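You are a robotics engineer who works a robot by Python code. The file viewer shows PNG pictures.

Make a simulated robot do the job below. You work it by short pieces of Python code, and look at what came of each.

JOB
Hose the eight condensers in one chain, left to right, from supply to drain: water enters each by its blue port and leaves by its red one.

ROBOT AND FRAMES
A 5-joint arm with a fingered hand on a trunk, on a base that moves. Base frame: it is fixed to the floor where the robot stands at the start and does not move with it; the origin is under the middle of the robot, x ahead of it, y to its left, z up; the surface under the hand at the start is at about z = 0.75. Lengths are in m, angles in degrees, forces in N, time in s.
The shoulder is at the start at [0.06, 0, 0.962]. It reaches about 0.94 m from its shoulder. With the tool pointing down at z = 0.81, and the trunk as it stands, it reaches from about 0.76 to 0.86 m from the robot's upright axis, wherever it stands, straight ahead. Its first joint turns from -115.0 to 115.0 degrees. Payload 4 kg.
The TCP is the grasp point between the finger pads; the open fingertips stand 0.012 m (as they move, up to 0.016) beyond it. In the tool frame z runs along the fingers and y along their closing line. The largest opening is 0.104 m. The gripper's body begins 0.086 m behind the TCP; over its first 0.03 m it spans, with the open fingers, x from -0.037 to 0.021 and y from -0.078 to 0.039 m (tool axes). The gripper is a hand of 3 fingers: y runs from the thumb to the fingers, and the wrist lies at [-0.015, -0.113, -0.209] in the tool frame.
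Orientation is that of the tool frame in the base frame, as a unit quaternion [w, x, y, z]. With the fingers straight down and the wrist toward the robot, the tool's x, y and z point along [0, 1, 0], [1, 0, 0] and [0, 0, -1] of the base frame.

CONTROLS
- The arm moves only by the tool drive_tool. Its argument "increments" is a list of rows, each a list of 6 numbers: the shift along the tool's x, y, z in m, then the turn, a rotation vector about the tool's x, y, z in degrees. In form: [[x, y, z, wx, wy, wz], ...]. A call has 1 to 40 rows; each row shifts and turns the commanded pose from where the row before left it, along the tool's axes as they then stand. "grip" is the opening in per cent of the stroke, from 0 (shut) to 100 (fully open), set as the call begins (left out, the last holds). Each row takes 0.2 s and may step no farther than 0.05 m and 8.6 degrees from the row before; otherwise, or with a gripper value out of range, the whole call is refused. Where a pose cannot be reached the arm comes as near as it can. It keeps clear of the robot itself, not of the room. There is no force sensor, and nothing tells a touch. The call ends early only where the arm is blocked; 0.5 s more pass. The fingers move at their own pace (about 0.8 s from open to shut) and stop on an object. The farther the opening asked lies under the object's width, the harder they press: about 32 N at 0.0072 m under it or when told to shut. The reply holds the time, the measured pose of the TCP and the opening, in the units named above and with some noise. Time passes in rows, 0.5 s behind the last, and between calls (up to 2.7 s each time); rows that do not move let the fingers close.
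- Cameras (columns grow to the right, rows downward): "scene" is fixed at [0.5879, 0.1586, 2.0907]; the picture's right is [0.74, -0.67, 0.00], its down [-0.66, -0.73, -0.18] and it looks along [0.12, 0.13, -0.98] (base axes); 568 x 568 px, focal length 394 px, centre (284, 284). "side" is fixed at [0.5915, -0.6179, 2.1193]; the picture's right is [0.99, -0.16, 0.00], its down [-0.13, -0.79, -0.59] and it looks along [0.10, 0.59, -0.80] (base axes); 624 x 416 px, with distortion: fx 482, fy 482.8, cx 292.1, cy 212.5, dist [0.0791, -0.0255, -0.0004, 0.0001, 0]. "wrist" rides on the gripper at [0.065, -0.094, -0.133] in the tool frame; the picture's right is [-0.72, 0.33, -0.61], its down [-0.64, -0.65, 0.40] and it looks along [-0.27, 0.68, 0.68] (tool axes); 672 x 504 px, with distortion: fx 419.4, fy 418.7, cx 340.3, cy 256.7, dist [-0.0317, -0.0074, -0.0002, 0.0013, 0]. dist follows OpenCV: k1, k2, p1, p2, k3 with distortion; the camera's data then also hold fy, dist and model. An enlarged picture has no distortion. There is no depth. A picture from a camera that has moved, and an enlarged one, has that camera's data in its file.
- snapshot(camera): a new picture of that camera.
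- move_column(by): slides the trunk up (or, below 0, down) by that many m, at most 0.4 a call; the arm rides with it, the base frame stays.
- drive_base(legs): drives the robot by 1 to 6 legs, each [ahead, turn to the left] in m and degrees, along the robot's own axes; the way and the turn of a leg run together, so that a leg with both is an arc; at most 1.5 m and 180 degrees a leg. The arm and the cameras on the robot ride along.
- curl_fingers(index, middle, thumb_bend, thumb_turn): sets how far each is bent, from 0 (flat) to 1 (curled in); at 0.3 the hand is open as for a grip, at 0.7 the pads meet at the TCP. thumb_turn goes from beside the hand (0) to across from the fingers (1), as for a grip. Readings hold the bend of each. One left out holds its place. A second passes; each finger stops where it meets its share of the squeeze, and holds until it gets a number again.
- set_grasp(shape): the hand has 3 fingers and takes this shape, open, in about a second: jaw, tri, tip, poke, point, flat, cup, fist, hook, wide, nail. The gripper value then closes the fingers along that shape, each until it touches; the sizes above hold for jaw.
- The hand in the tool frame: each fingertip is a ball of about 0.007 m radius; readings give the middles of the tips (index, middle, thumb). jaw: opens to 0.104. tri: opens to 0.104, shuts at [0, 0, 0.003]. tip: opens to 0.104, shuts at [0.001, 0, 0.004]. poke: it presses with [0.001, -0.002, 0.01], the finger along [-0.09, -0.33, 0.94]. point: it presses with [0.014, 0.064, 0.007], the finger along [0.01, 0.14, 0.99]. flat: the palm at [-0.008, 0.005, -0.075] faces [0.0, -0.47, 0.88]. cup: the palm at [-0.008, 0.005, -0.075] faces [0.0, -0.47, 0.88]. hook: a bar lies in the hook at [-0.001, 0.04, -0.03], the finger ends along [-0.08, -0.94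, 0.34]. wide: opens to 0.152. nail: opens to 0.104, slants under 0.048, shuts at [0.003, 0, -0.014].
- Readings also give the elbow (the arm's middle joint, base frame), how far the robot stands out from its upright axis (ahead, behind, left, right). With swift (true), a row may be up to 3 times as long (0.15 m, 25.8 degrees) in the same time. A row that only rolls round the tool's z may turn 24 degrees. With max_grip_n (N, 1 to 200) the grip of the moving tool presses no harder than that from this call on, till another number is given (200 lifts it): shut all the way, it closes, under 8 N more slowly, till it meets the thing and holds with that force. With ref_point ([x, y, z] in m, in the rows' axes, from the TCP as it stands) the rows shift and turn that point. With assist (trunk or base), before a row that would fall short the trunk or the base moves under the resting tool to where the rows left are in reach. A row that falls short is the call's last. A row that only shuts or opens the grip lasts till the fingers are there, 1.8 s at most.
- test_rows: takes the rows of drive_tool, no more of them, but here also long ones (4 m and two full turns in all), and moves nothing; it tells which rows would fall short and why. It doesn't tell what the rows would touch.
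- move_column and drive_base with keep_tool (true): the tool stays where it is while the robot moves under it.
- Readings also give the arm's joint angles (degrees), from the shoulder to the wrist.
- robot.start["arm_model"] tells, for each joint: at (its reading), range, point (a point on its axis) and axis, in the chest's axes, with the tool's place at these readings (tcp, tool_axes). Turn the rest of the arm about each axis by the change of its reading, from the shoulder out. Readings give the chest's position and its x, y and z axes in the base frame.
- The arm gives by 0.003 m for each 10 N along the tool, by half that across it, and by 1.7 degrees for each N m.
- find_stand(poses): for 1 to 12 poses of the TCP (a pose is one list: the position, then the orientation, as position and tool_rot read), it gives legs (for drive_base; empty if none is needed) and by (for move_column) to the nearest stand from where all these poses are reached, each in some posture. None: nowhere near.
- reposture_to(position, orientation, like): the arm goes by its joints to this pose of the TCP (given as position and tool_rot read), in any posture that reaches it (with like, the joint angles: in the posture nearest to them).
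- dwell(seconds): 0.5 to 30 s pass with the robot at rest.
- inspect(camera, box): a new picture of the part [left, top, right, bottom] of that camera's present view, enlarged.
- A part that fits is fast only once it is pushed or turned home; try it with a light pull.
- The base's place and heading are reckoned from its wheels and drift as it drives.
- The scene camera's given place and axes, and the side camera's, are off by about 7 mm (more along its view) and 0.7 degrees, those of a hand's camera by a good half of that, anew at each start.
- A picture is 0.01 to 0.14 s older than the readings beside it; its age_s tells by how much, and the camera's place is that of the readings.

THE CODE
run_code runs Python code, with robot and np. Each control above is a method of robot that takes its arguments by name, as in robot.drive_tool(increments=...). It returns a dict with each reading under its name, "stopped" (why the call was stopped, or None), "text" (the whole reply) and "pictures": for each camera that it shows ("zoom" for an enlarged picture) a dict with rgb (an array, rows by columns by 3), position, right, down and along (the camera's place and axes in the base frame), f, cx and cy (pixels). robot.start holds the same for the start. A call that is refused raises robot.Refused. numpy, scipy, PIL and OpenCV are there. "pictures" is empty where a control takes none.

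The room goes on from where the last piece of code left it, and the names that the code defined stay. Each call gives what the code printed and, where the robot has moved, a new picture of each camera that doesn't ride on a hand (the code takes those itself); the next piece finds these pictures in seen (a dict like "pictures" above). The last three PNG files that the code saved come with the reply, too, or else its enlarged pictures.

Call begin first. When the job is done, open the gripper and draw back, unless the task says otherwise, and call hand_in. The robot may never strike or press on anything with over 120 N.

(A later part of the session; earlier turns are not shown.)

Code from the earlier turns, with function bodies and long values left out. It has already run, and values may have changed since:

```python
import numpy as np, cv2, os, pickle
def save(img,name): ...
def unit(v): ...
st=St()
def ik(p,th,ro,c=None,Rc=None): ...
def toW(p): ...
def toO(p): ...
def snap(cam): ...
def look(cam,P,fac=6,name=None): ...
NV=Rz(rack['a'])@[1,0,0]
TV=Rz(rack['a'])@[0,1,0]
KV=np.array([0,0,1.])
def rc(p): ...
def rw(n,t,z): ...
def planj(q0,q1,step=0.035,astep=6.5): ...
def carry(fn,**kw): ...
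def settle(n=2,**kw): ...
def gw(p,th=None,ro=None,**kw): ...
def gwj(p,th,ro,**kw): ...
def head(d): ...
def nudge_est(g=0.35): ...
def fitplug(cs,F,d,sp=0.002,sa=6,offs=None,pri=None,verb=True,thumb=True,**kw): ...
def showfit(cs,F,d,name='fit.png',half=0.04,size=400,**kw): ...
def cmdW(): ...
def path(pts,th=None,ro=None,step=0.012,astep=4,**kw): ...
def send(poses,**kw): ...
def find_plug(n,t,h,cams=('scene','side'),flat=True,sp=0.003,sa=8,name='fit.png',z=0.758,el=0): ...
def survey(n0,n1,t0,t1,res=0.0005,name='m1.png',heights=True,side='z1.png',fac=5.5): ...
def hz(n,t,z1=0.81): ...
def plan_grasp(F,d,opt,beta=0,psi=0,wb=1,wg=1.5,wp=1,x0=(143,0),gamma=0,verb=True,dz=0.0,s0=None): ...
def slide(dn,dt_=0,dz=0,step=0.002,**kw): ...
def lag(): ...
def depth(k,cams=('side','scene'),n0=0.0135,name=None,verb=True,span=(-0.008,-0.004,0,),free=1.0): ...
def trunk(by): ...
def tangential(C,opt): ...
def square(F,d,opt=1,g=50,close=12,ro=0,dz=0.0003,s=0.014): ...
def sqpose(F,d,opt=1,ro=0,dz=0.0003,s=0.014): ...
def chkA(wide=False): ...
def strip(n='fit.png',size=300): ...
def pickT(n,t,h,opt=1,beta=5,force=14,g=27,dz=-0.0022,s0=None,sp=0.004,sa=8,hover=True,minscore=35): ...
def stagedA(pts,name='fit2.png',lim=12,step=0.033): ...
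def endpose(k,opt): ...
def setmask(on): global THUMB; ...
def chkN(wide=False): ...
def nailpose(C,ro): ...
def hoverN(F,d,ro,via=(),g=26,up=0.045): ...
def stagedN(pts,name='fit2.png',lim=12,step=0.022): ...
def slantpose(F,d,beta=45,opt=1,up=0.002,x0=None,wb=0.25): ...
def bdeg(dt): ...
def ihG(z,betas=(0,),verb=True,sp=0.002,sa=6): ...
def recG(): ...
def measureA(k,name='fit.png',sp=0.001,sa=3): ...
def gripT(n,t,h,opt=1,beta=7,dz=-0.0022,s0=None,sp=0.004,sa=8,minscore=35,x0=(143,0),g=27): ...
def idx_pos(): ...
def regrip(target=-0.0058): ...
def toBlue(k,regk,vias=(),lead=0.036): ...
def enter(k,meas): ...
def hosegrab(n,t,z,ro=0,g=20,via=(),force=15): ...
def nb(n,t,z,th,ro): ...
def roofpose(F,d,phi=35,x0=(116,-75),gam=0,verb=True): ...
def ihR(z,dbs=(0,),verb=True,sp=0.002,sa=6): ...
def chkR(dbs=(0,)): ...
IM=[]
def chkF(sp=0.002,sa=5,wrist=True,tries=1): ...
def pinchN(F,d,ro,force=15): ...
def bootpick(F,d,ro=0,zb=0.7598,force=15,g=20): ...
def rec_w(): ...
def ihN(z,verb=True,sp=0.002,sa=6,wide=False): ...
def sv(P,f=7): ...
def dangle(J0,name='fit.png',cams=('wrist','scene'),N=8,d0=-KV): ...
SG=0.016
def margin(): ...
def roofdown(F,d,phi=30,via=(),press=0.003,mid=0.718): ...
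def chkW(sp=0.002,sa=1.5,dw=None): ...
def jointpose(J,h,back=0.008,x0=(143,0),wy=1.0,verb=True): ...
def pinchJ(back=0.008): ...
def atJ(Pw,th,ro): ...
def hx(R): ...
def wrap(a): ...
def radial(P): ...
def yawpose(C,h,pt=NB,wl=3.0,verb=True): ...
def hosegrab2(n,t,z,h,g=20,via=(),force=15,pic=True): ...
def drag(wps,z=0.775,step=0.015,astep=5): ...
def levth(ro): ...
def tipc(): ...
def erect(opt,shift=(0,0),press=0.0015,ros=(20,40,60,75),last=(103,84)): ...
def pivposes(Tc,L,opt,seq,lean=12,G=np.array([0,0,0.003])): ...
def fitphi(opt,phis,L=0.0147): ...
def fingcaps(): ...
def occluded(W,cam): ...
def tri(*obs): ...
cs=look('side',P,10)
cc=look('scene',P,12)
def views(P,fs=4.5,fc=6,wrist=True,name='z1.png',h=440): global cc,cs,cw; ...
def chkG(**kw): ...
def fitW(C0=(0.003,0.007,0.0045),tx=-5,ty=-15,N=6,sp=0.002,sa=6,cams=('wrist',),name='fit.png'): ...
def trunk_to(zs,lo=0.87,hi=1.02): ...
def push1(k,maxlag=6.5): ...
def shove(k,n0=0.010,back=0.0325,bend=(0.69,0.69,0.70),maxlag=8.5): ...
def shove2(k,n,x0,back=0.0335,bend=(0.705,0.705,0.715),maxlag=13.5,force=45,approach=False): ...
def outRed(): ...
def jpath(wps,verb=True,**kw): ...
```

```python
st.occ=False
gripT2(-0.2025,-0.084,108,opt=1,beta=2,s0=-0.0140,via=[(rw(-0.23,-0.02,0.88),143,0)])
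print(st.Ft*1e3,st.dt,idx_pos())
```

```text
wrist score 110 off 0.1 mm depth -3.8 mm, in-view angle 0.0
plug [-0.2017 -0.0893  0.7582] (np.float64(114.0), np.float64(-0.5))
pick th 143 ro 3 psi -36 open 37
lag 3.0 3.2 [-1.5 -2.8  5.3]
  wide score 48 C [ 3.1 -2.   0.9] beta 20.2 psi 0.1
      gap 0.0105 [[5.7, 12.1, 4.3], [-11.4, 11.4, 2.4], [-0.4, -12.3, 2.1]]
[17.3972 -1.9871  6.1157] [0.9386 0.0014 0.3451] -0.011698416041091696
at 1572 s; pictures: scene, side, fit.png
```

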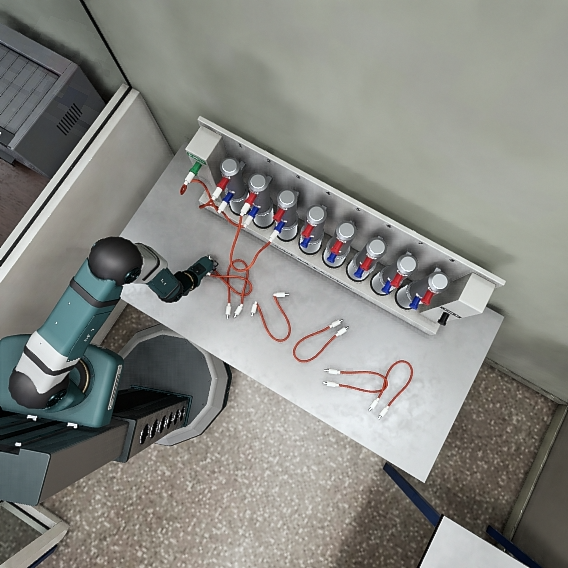

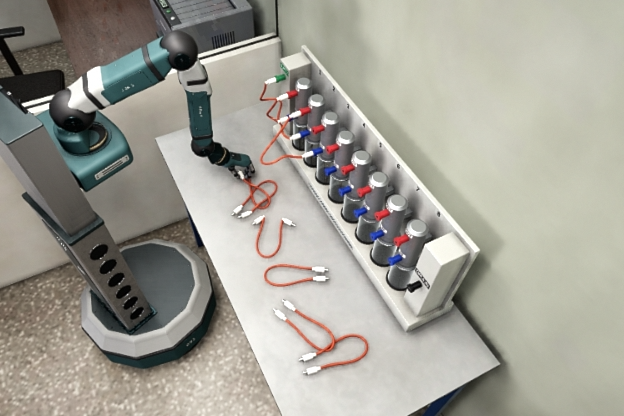

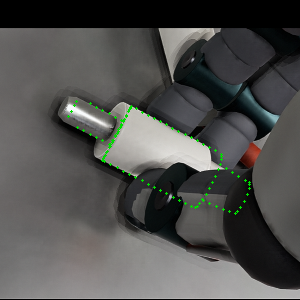

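```python
st.occ=True;setmask(False)
def fitphi(opt,phis,L=0.0147,name='fit.png',sp=0.002,sa=7,ty=0,G=(0,-0.0005,0.003)):
    z=recG();z['wmin']=75;p,R=z['tool'];G=np.array(G);fx=[look(c,p+R@G,7) for c in ('side','scene')];best=None
    for ph in phis:
        d=unit(np.array([opt*np.cos(np.radians(ph)),np.radians(ty),np.sin(np.radians(ph))]))
        F1,d1=fitplug(fx+[z],p+R@(G+L*d),R@d,sp,sa,offs=[0.0005,0.0005,0.001],verb=False,thumb=False)
        if best is None or st.score>best[0]: best=(st.score,F1,d1)
    st.sw,F,d=best;st.Ft,st.dt=R.T@(F-p),R.T@d;st.F,st.d=F,d
    im=np.hstack([showfit([c],F,d,None,size=340) for c in fx+[z]]);IM.append(im)
    if name: save(im,name)
    st.phi=np.degrees(np.arctan2(st.dt[2],opt*st.dt[0]))
    print('t %.1f score %.0f phi %.1f ytilt %.1f'%(st.r['clock'],st.sw,st.phi,np.degrees(np.arcsin(st.dt[1]))),'C',((st.Ft-SG*st.dt)*1e3).round(1),'tip',rc(F+0.0105*d),np.array(head(d)),'lag',lag()[0]);print('   ',margin())
fitphi(1,[0,3],L=0.016,sa=4)
```

```text
t 1572.3 score 140 phi 6.3 ytilt -9.3 C [ 4.2 -0.9  3.6] tip [-0.1955 -0.0743  0.7577] [87.  -4.5] lag [-1.5 -2.8  5.3]
    inside 0.2 mm, to index 13.1 middle 9.6 thumb 12.1, middle ahead -15.7, pinch behind face 17.7
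at 1572 s; pictures: fit.png
```

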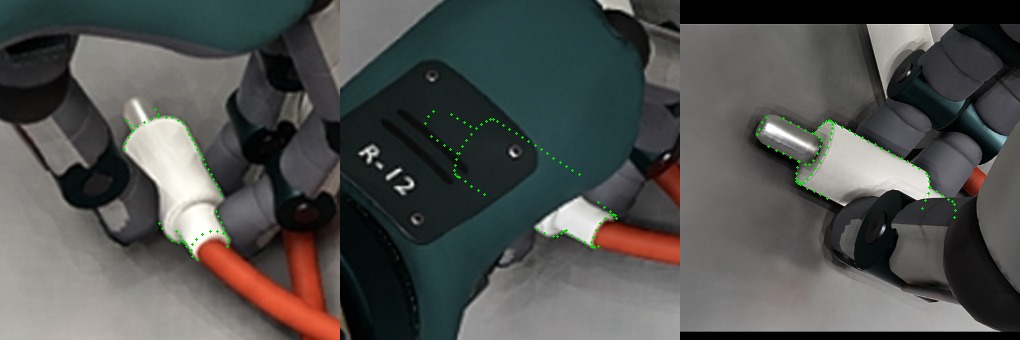

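```python
def regrip2(opt,s=0.0145,force=20):
    e=(st.Ft-np.array([0,0,0.003]))@st.dt-s;print('shift %.1f'%(e*1e3))
    settle(1,grip=19);slide(0,0,0.004,step=0.004);settle(1);nudge_est(0.7)
    p,R=cmdW();x=unit(R[:,0]*opt*[1,1,0]);C=st.F-s*st.d;C[2]=0.758
    gp,gth,gro=plan_grasp(C+s*x,x,opt,beta=1,wb=3,wp=0.01,dz=-0.0018,s0=-s,verb=False,x0=(st.cth,st.cro))
    gw(gp+[0,0,0.002],gth,gro,step=0.004,verb=False);gw(gp,step=0.003,verb=False);settle(3,grip=9,max_grip_n=force)
    fitphi(opt,[0,2],L=s,sa=4)
regrip2(1)
```

```text
shift 5.9
t 1577.4 score 136 phi 8.7 ytilt -13.9 C [ 5.7  1.5 -1.4] tip [-0.196  -0.0676  0.7594] [93.6 -7.5] lag [-0.7  0.4  1.6]
    inside -3.7 mm, to index 11.5 middle 9.2 thumb 11.7, middle ahead -15.3, pinch behind face 18.3
at 1578 s; pictures: scene, side, fit.png
```

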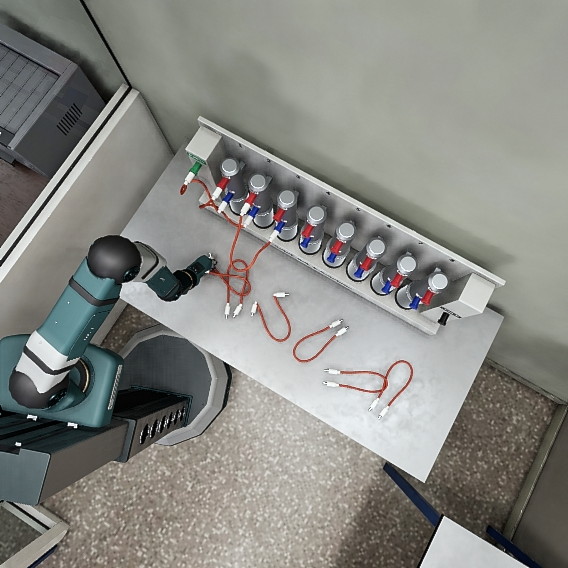

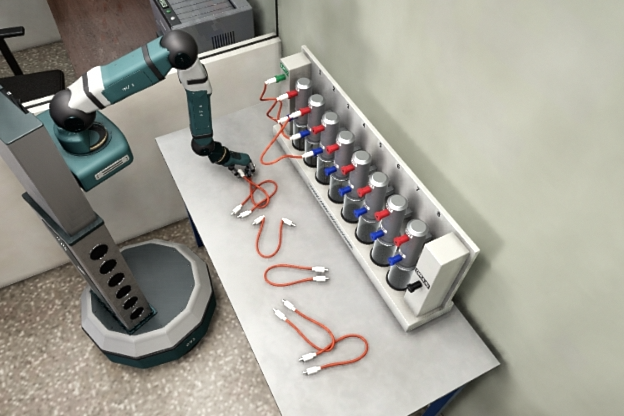

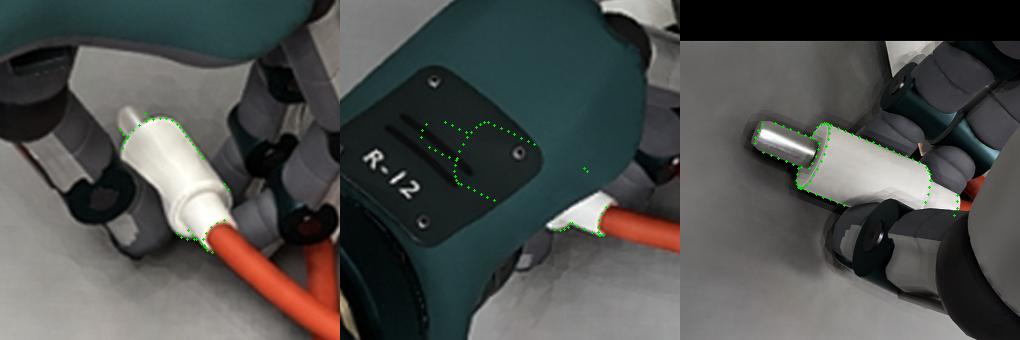

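```python
settle(2,grip=30);slide(0,0,0.03,step=0.01);settle(2);nudge_est(0.5);print(lag())
st.occ=False
F,d=find_plug(-0.196,-0.078,98,('scene','side'),sp=0.004,sa=10)
n_,t_,_=rc(F)
gripT2(n_,t_,head(d)[0],opt=1,beta=1,s0=-0.0130)
st.occ=True;setmask(False);fitphi(1,[0,3],L=0.014,sa=4)
```

```text
(array([-0.9, -0. ,  0.8]), array([ 0.1, -0. ,  0. ]))
  scene score 45 off 0.3 mm depth 3.2 mm, in-view angle -0.7
  side score 88 off 0.3 mm depth 1.2 mm, in-view angle 0.8
plug [-0.198  -0.0795  0.7579] (np.float64(103.3), np.float64(-0.7))
  wrist score 110 off 0.1 mm depth -1.8 mm, in-view angle 0.0
plug [-0.1976 -0.0814  0.7581] (np.float64(103.2), np.float64(-0.5))
pick th 143 ro 2 psi -23 open 32
t 1585.7 p [0.5932 0.5715 0.7885] err mm [ 1.1 -0.4 -1.4] fk [ 1.1 -0.8  0.9] ang [-0.1  0.  -0. ] q [ 28.7  56.4 126.2 -39.7   1.6] gap 0.0306
Traceback (most recent call last):
  File "code236", line 5, in <module>
    gripT2(n_,t_,head(d)[0],opt=1,beta=1,s0=-0.0130)
    ~~~~~~^^^^^^^^^^^^^^^^^^^^^^^^^^^^^^^^^^^^^^^^^^
ValueError: landed on something -0.7 2.9
at 1586 s; pictures: scene, side, fit.png
```

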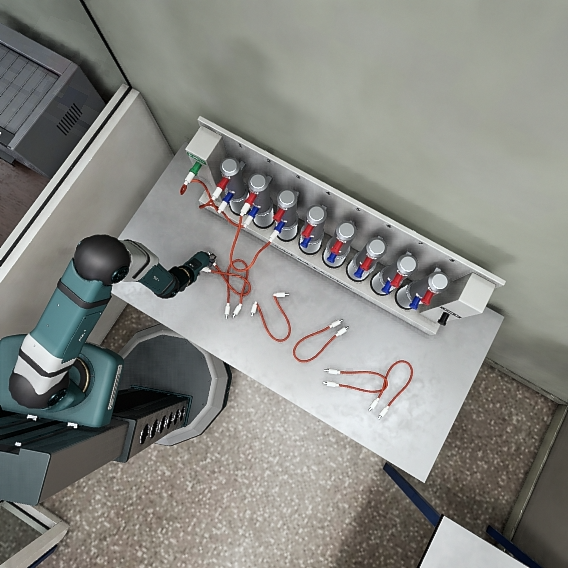

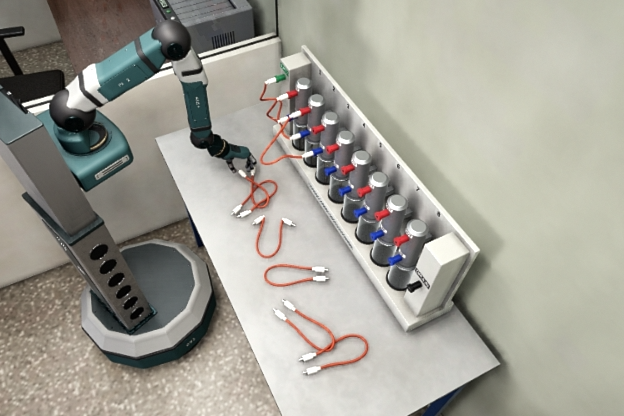

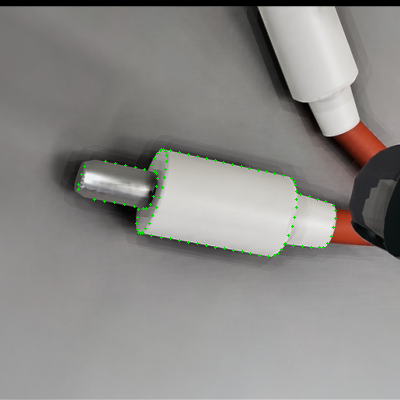

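```python
p,R=cmdW();x=unit(R[:,0]*[1,1,0]);y=unit(R[:,1]*[1,1,0]);gp=st.gp
gw(gp+0.016*x-0.003*y+[0,0,0.02],step=0.008,verb=False);l0=lag()[0][2];gw(gp+0.016*x-0.003*y+[0,0,0.004],step=0.005,verb=False);print(l0,lag()[0])
settle(2,grip=52);gw(gp+0.002*y+[0,0,0.004],step=0.004,verb=False);slide(0,0,0.03,step=0.01)
st.occ=False
gripT2(-0.1976,-0.0814,103,opt=1,beta=1,s0=-0.0130)
st.occ=True;setmask(False);fitphi(1,[0,3],L=0.014,sa=4)
```

```text
1.5 [ 0.7 -0.7  1. ]
  wrist score 100 off 0.2 mm depth -3.5 mm, in-view angle 0.0
plug [-0.1791 -0.0834  0.7582] (np.float64(97.1), np.float64(-0.5))
pick th 143 ro 2 psi -17 open 29
t 1596.7 p [0.6093 0.575  0.7904] err mm [0.3 0.2 0.5] fk [-0.5 -0.   1.1] ang [ 0.1 -0.1  0. ] q [ 28.6  56.5 123.5 -37.1   1.5] gap 0.0283
Traceback (most recent call last):
  File "code237", line 5, in <module>
    gripT2(-0.1976,-0.0814,103,opt=1,beta=1,s0=-0.0130)
    ~~~~~~^^^^^^^^^^^^^^^^^^^^^^^^^^^^^^^^^^^^^^^^^^^^^
ValueError: landed on something -0.1 2.7
at 1597 s; pictures: scene, side, fit.png
```

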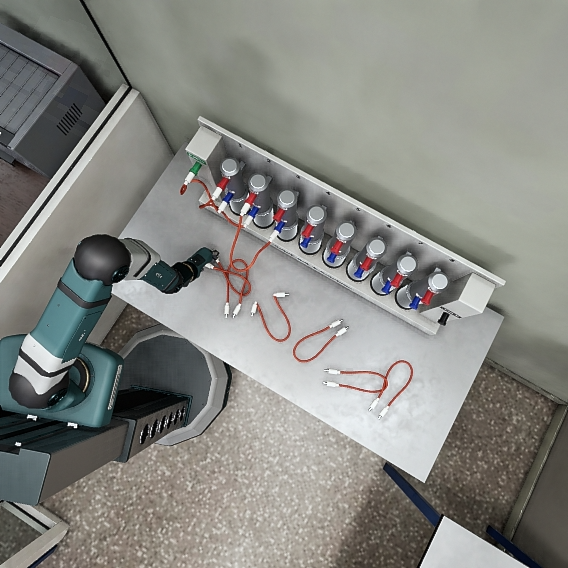

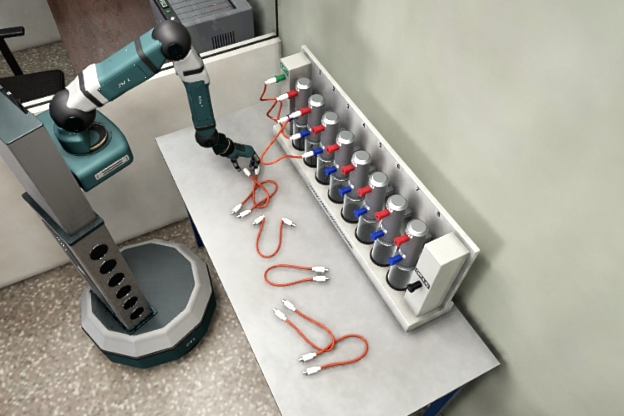

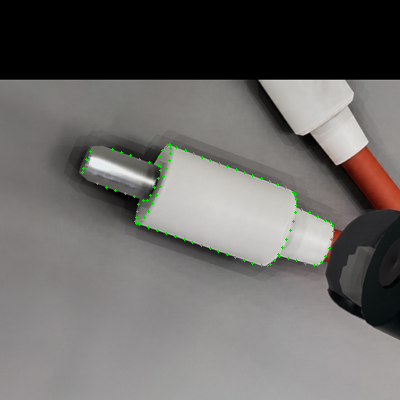

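```python
p,R=cmdW();x=unit(R[:,0]*[1,1,0]);y=unit(R[:,1]*[1,1,0]);gp=st.gp
gw(gp+0.016*x-0.004*y+[0,0,0.02],step=0.008,verb=False);l0=lag()[0][2];gw(gp+0.016*x-0.004*y+[0,0,0.0035],step=0.005,verb=False);print(l0,lag()[0])
gw(gp-0.002*y+[0,0,0.003],step=0.004,verb=False);settle(2,grip=18,max_grip_n=10)
st.occ=True;setmask(False);fitphi(1,[0,1],L=0.013,sa=6,sp=0.003,ty=-6)
```

```text
2.1 [0.4 0.4 0.7]
t 1601.3 score 183 phi 9.4 ytilt -17.2 C [-2.7 -0.7  3.5] tip [-0.1833 -0.0722  0.7567] [97.7 -8. ] lag [0.5 0.6 1.4]
    inside 0.1 mm, to index 18.9 middle 14.8 thumb 14.6, middle ahead -17.7, pinch behind face 10.5
at 1602 s; pictures: scene, side, fit.png
```

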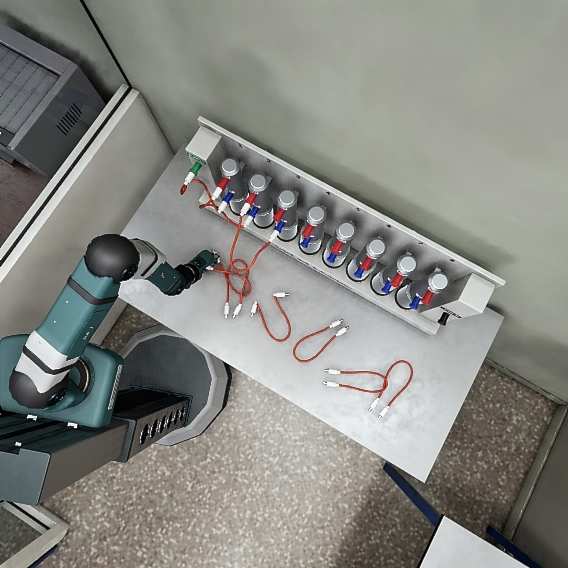

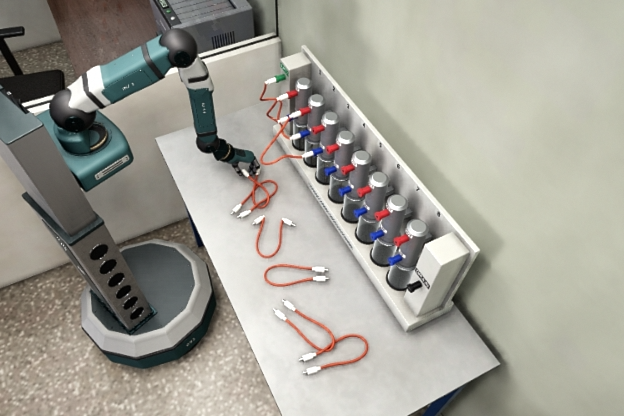

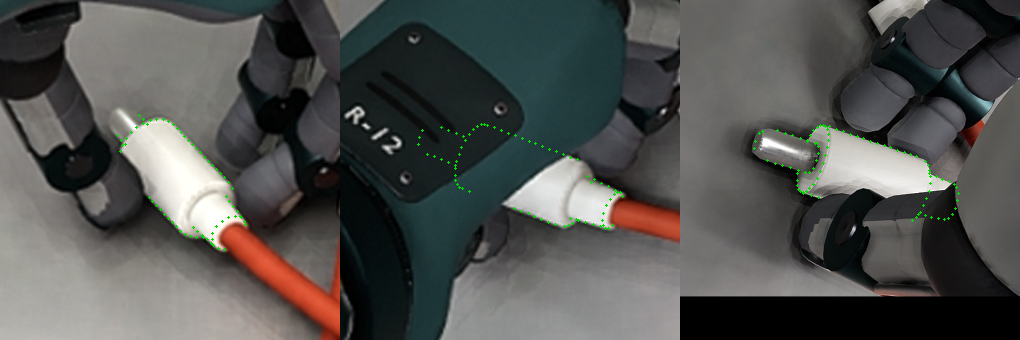

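```python
slide(0,0,-0.0028,step=0.003);settle(3,grip=9,max_grip_n=22)
IM.clear();fitphi(1,[6,9],L=0.013,sa=5,name=None)
if st.sw<70 or abs((st.Ft-SG*st.dt)[2]-0.002)>0.003: save(IM[-1],'fit.png');raise ValueError('check')
ph=st.phi
erect(1,shift=(-0.045,0.01),press=0.002)
fitphi(1,[ph,ph+6],L=0.013,sa=5,name=None);save(np.vstack(IM),'fit.png');save(look('side',toW(st.cp),3)['rgb'],'z1.png')
```

```text
t 1603.4 score 141 phi 8.7 ytilt -6.4 C [-1.3 -0.2  1.8] tip [-0.1779 -0.0707  0.756 ] [86.7 -7.6] lag [0.1 0.4 1.8]
    inside -0.2 mm, to index 12.2 middle 12.9 thumb 11.5, middle ahead -15.6, pinch behind face 11.2
Traceback (most recent call last):
  File "code239", line 5, in <module>
    erect(1,shift=(-0.045,0.01),press=0.002)
    ~~~~~^^^^^^^^^^^^^^^^^^^^^^^^^^^^^^^^^^^
  File "code195", line 9, in erect
    path(pts,step=0.012,astep=6.3,max_grip_n=32);l0=lag()[0]
    ~~~~^^^^^^^^^^^^^^^^^^^^^^^^^^^^^^^^^^^^^^^^
  File "code34", line 14, in path
    ok=send(out,**kw)
  File "code35", line 42, in send
    if worst[0]<st.margin and worst[0]<c0-0.0005: raise ValueError(f'too close {worst}')
                                                  ^^^^^^^^^^^^^^^^^^^^^^^^^^^^^^^^^^^^^^
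ValueError: too close (-0.001, 'hand[76, -106, -140]', 'table')
at 1604 s; pictures: scene, side, 2572_zoom.png, 2573_zoom.png, 2574_zoom.png
```

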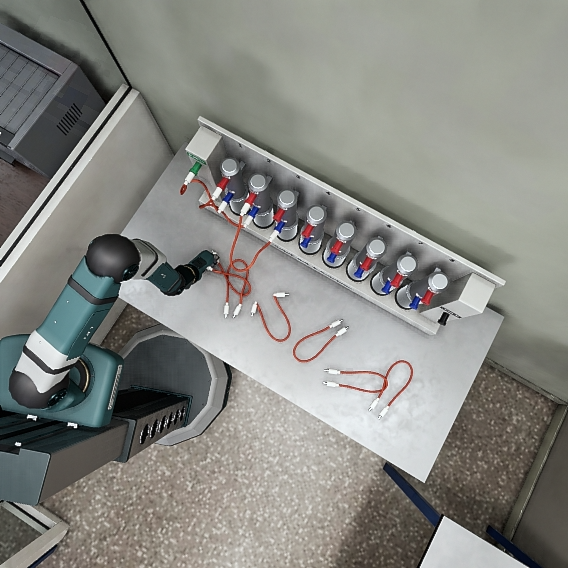

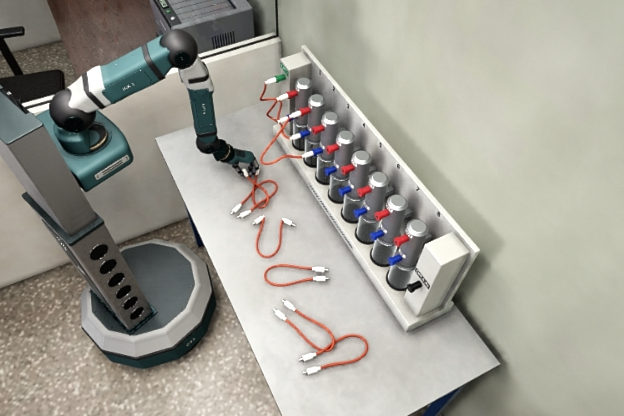

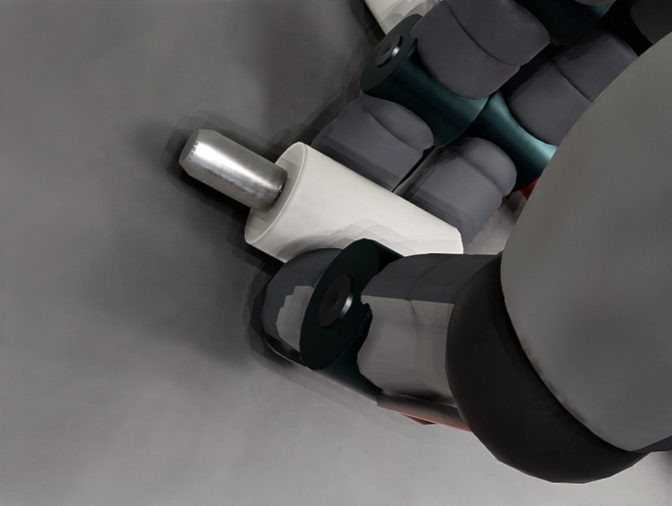

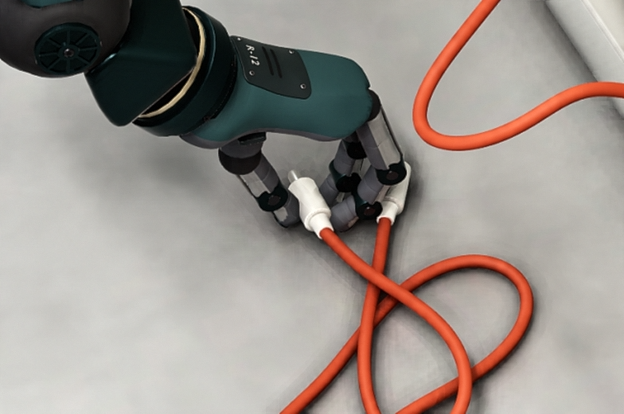

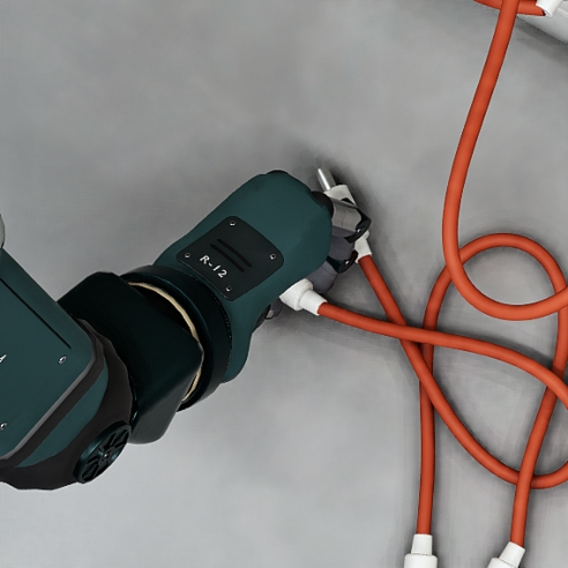

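```python
IM.clear();ph=st.phi
erect(1,shift=(-0.05,0.005),press=0.002,ros=(20,40,60),last=(110,78));print(st.worst)
fitphi(1,[ph,ph+6],L=0.013,sa=5,ty=-6);save(look('side',toW(st.cp),3)['rgb'],'z1.png')
```

```text
lag [-0.2 -0.   0.8] [0.8 0.5 2. ]
(0.0144, 'hand[78, -106, -142]', 'table')
t 1608.7 score 38 phi 19.8 ytilt -3.8 C [-3.1  0.2  4.1] tip [-0.2297 -0.0932  0.7527] [-156.5  -82.7] lag [0.8 0.5 2. ]
    inside 3.4 mm, to index 11.7 middle 9.6 thumb 10.2, middle ahead -13.2, pinch behind face 11.7
at 1612 s; pictures: scene, side, fit.png, z1.png
```

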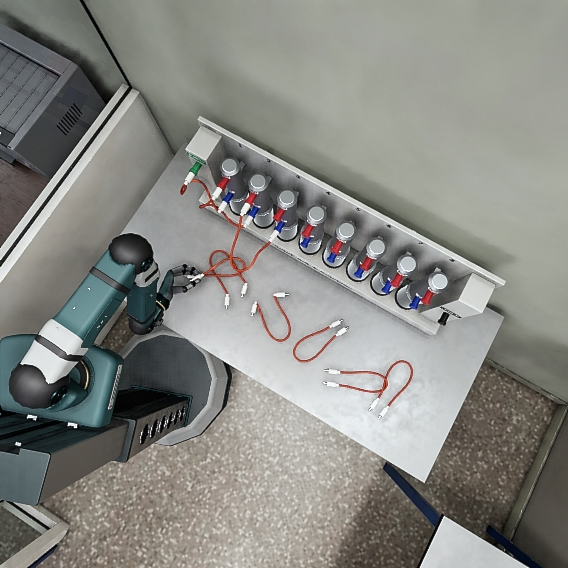

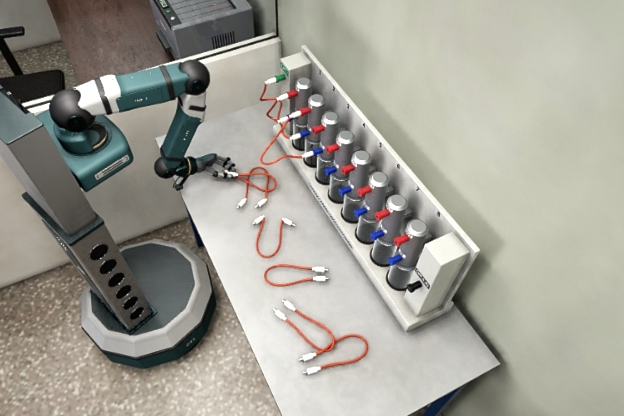

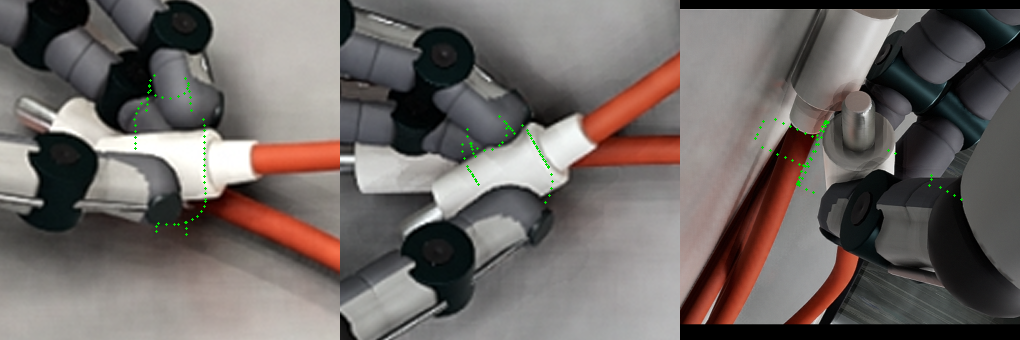

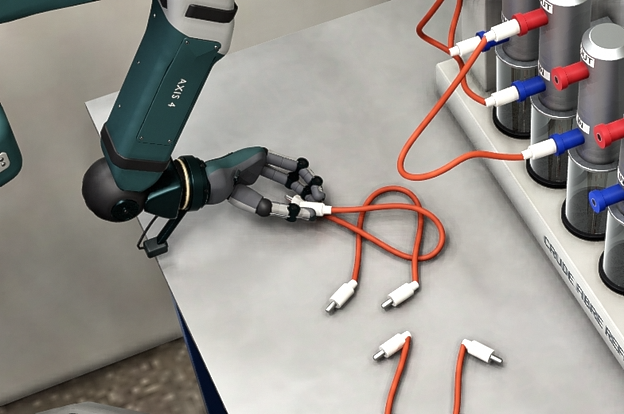

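```python
settle(3,grip=45);p0=toW(st.cp)
path([p0+[0,0,0.03]-0.01*NV,p0+[0,0,0.08]-0.01*NV,(rw(-0.22,0.02,0.90),130,-40),(rw(-0.19,0.10,0.94),143,0)],step=0.02,astep=7)
st.occ=False
survey(-0.40,-0.05,-0.50,0.0,res=0.00045,name='m1.png',side=None)
```

```text
Traceback (most recent call last):
  File "code241", line 2, in <module>
    path([p0+[0,0,0.03]-0.01*NV,p0+[0,0,0.08]-0.01*NV,(rw(-0.22,0.02,0.90),130,-40),(rw(-0.19,0.10,0.94),143,0)],step=0.02,astep=7)
    ~~~~^^^^^^^^^^^^^^^^^^^^^^^^^^^^^^^^^^^^^^^^^^^^^^^^^^^^^^^^^^^^^^^^^^^^^^^^^^^^^^^^^^^^^^^^^^^^^^^^^^^^^^^^^^^^^^^^^^^^^^^^^^^
  File "code34", line 13, in path
    out+=plan(p0,t0,r0,toO(p),t1,r1,step,astep);p0,t0,r0=toO(p),t1,r1
         ~~~~^^^^^^^^^^^^^^^^^^^^^^^^^^^^^^^^^^
  File "code6", line 29, in plan
    if not ok: raise ValueError(f'unreachable {pi} {q}')
               ^^^^^^^^^^^^^^^^^^^^^^^^^^^^^^^^^^^^^^^^^
ValueError: unreachable [0.5389 0.6261 0.8812] [ 14.537   51.4805   0.     146.1914   0.     -76.2433 -56.2857]
at 1617 s; pictures: scene, side
```

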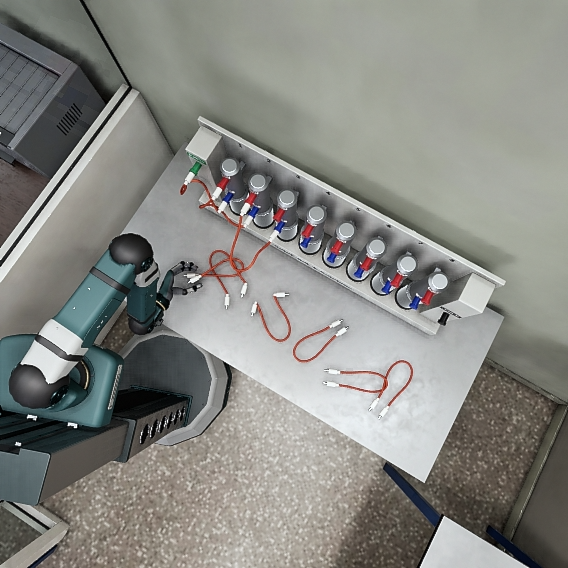

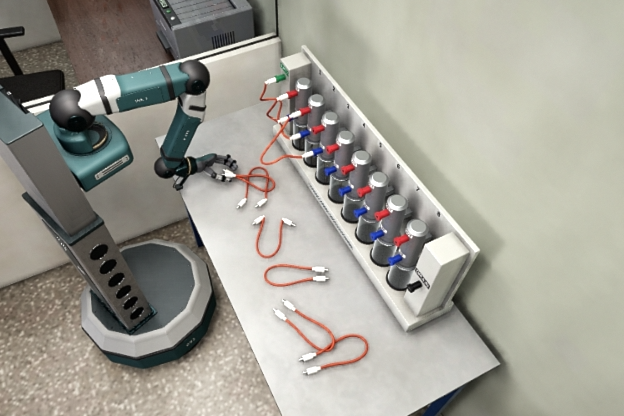

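```python
p0=toW(st.cp)
path([p0+[0,0,0.05],(p0+[0,0,0.07]+0.01*NV,130,-45),(rw(-0.20,0.03,0.87),143,0),rw(-0.18,0.12,0.92)],step=0.02,astep=7)
survey(-0.40,-0.05,-0.50,0.0,res=0.00045,name='m1.png',side=None)
```

```text
at 1622 s; pictures: scene, side, m1.png
```

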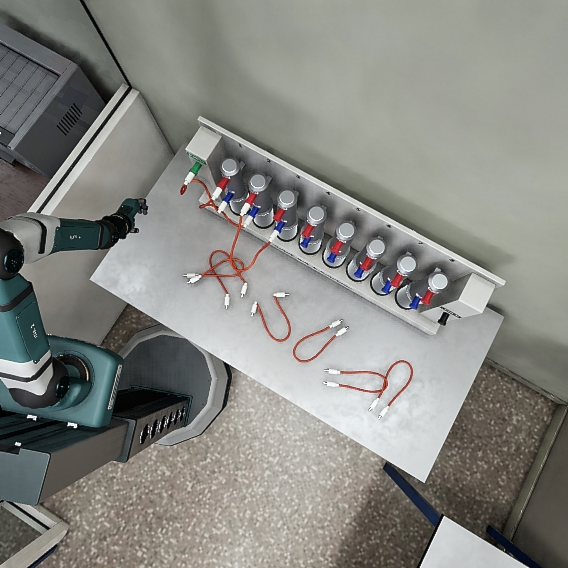

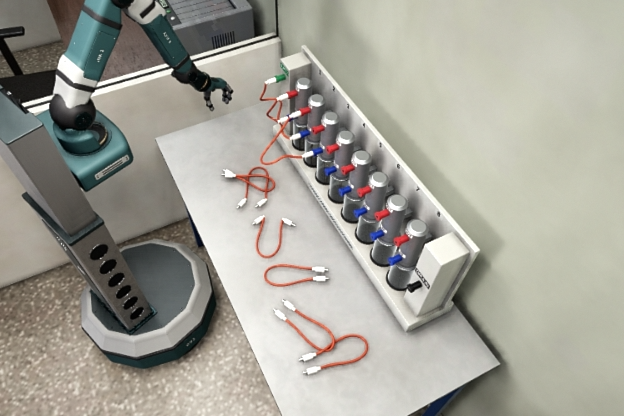

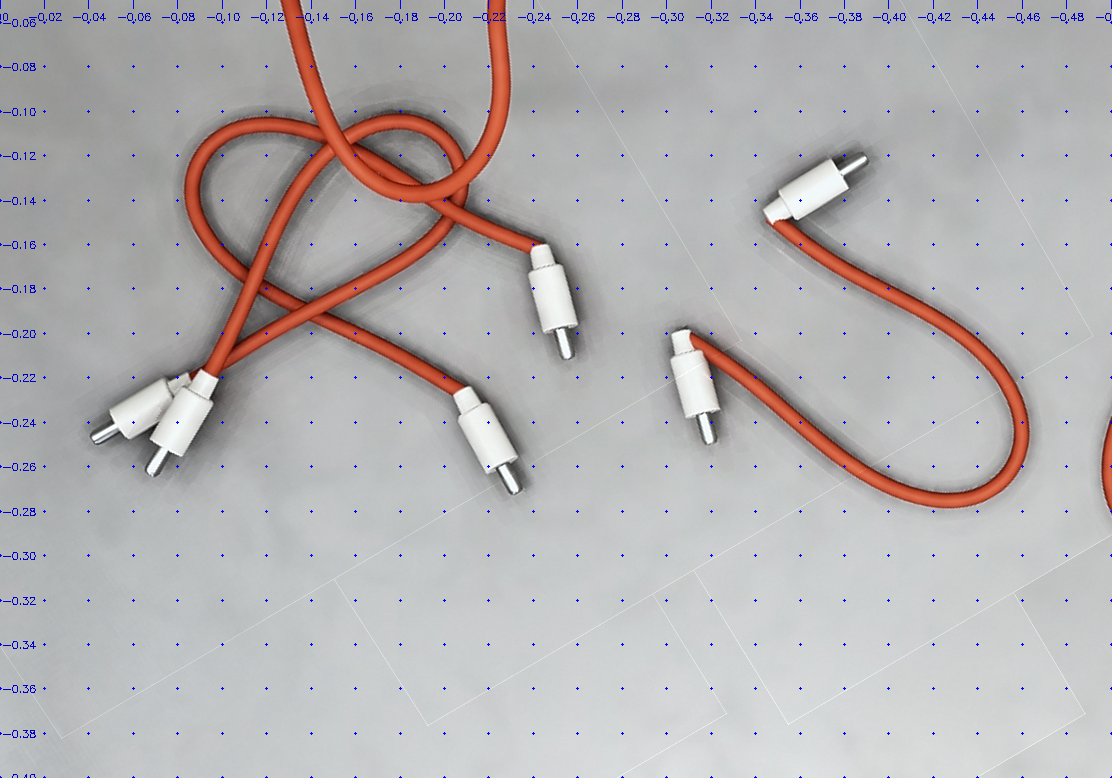

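```python
print(hz(-0.106,-0.178),hz(-0.104,-0.185))
views(rw(-0.14,-0.19,0.83),wrist=False)
```

```text
[array([-0.1075, -0.1802,  0.7655])] [array([-0.1038, -0.1848,  0.755 ])]
at 1622 s; pictures: z1.png
```

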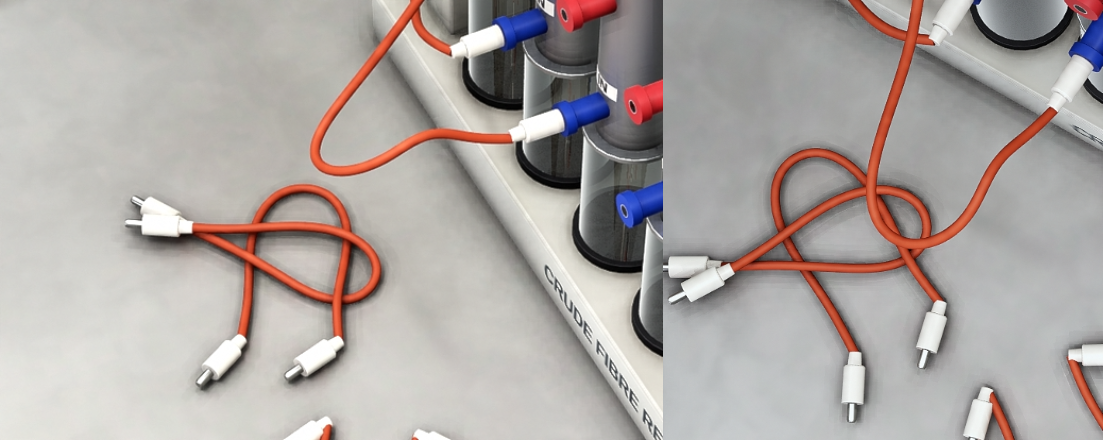

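```python
def triv(a,b,h=440):
    w=cs['rgb'].shape[1]*h/cs['rgb'].shape[0];k1=cs['rgb'].shape[0]/h;k2=cc['rgb'].shape[0]/h
    return tri((cs,(a[0]*k1,a[1]*k1)),(cc,((b[0]-round(w))*k2,b[1]*k2)))
triv((320,166),(900,238))
print(hz(-0.211,-0.178))
print(hosegrab2(-0.211,-0.178,0.755,68,via=[(rw(-0.26,-0.05,0.87),143,0),rw(-0.25,-0.17,0.84)]))
drag([(-0.25,-0.17,72,0.768),(-0.30,-0.16,75,0.766)])
settle(3,grip=25);slide(0,0,0.05,step=0.015)
path([(rw(-0.24,0.0,0.88),143,0),rw(-0.18,0.12,0.92)],step=0.03,astep=7)
survey(-0.42,-0.07,-0.50,0.0,res=0.00045,name='m1.png',side=None)
```

```text
[-0.1605 -0.2317  0.9401] miss mm [1.0, 1.0]
[]
rel -4 th 143 ro 2 x el 1 y el -0 hx 68 [ 40.  65. 121. -43.] True (0.0051, 'hand[-8, -30, -14]', 'table')
lag 0.8 [0.4 0.3 1.2]
gap 0.0002 [[3.8, 4.3, -13.4], [-9.3, -2.3, -58.0], [3.1, -11.1, -15.8]]
True
at 1639 s; pictures: scene, side, w.png, m1.png
```

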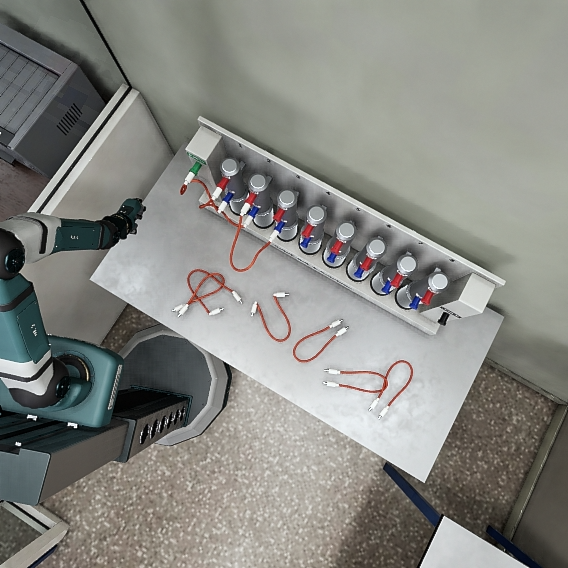

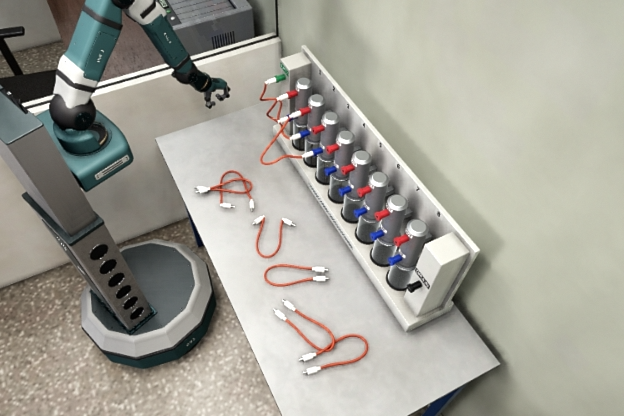

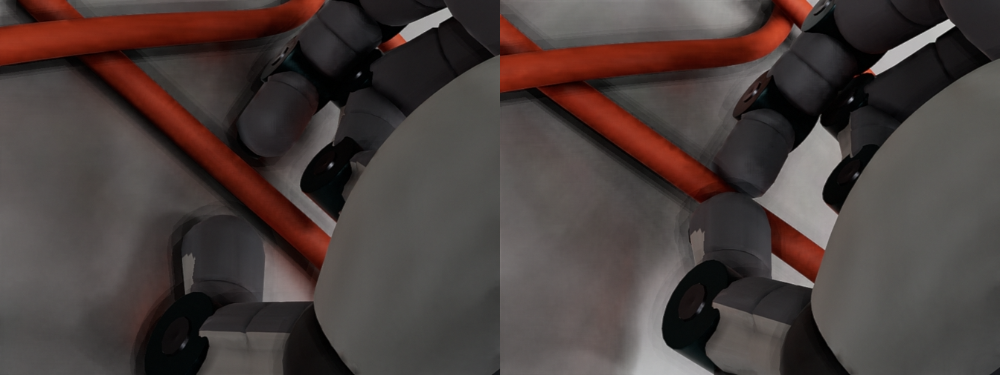

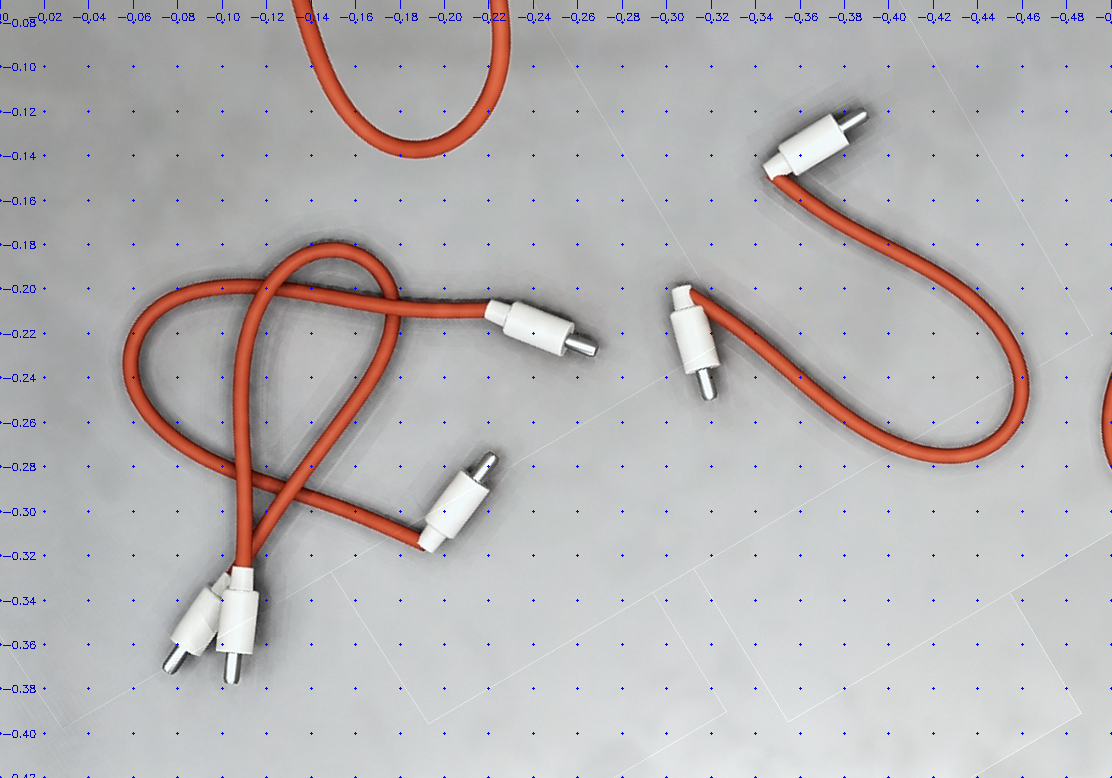

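```python
print(hz(-0.183,-0.148),hz(-0.184,-0.155))
ok=hosegrab2(-0.185,-0.155,0.760,78,via=[(rw(-0.25,-0.05,0.87),143,0),rw(-0.22,-0.14,0.84)])
print(ok)
if ok:
    ims=[]
    for w_ in [(-0.22,-0.14,78,0.84),(-0.27,-0.125,78,0.92),(-0.29,-0.11,80,0.96)]:
        try: drag([w_],step=0.012)
        except ValueError as e: print(e);break
        ims.append(look('side',rw(-0.27,-0.16,0.82),3.6)['rgb'])
    save(np.hstack(ims),'z1.png');print((st.tips*1e3).round(1).tolist())
```

```text
[array([-0.1835, -0.1494,  0.7615])] [array([-0.1849, -0.1574,  0.7655])]
rel 2 th 143 ro -5 x el -3 y el -0 hx 78 [ 36.  64. 118. -39.] True (0.01, 'hand[6, -32, -14]', 'table')
lag 0.2 [-0.4 -0.4  3.5]
gap 0.0 [[4.5, 3.2, -13.1], [-9.6, -3.2, -57.7], [2.0, -13.4, -13.1]]
True
unreachable [0.5288 0.5172 0.9052] [ 34.9946  31.3069   0.     147.0521   0.     -35.2326  -3.4884]
[[4.5, 3.2, -13.1], [-8.4, -3.3, -58.7], [2.0, -13.4, -13.1]]
at 1651 s; pictures: scene, side, w.png, z1.png
```

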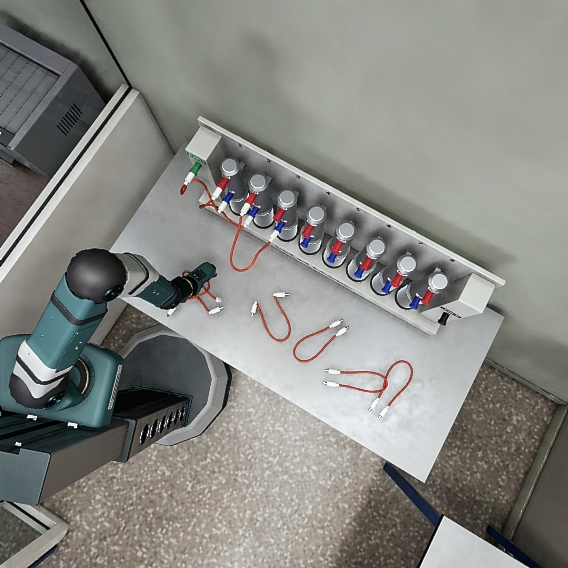

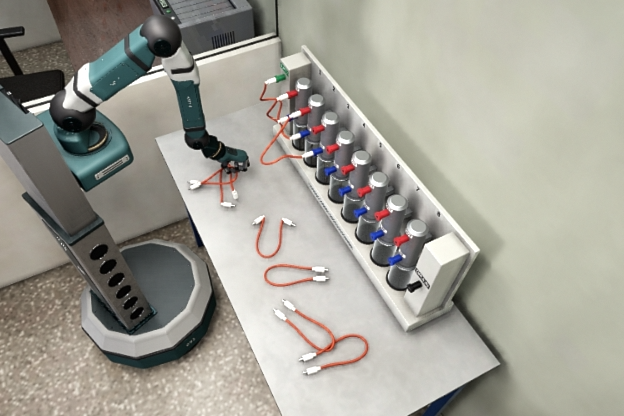

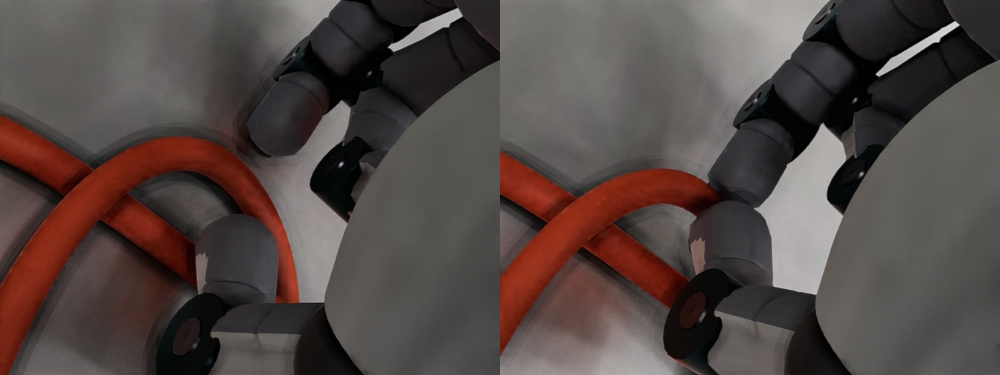

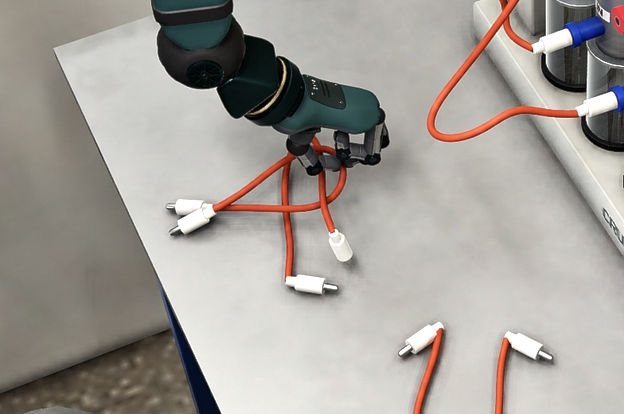

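```python
drag([(-0.215,-0.115,80,0.87)],step=0.012)
ims=[look('side',rw(-0.25,-0.14,0.83),3.6)['rgb']]
for i in range(2):
    carry(robot.move_column,by=0.06);ims.append(look('side',rw(-0.25,-0.14,0.85),3.6)['rgb'])
save(np.hstack(ims),'z1.png');print((st.tips*1e3).round(1).tolist());save(snap('wrist')['rgb'],'w.png')
```

```text
[[4.5, 3.2, -13.1], [-8.4, -3.3, -58.7], [2.0, -13.4, -13.1]]
at 1657 s; pictures: scene, side, z1.png, w.png
```

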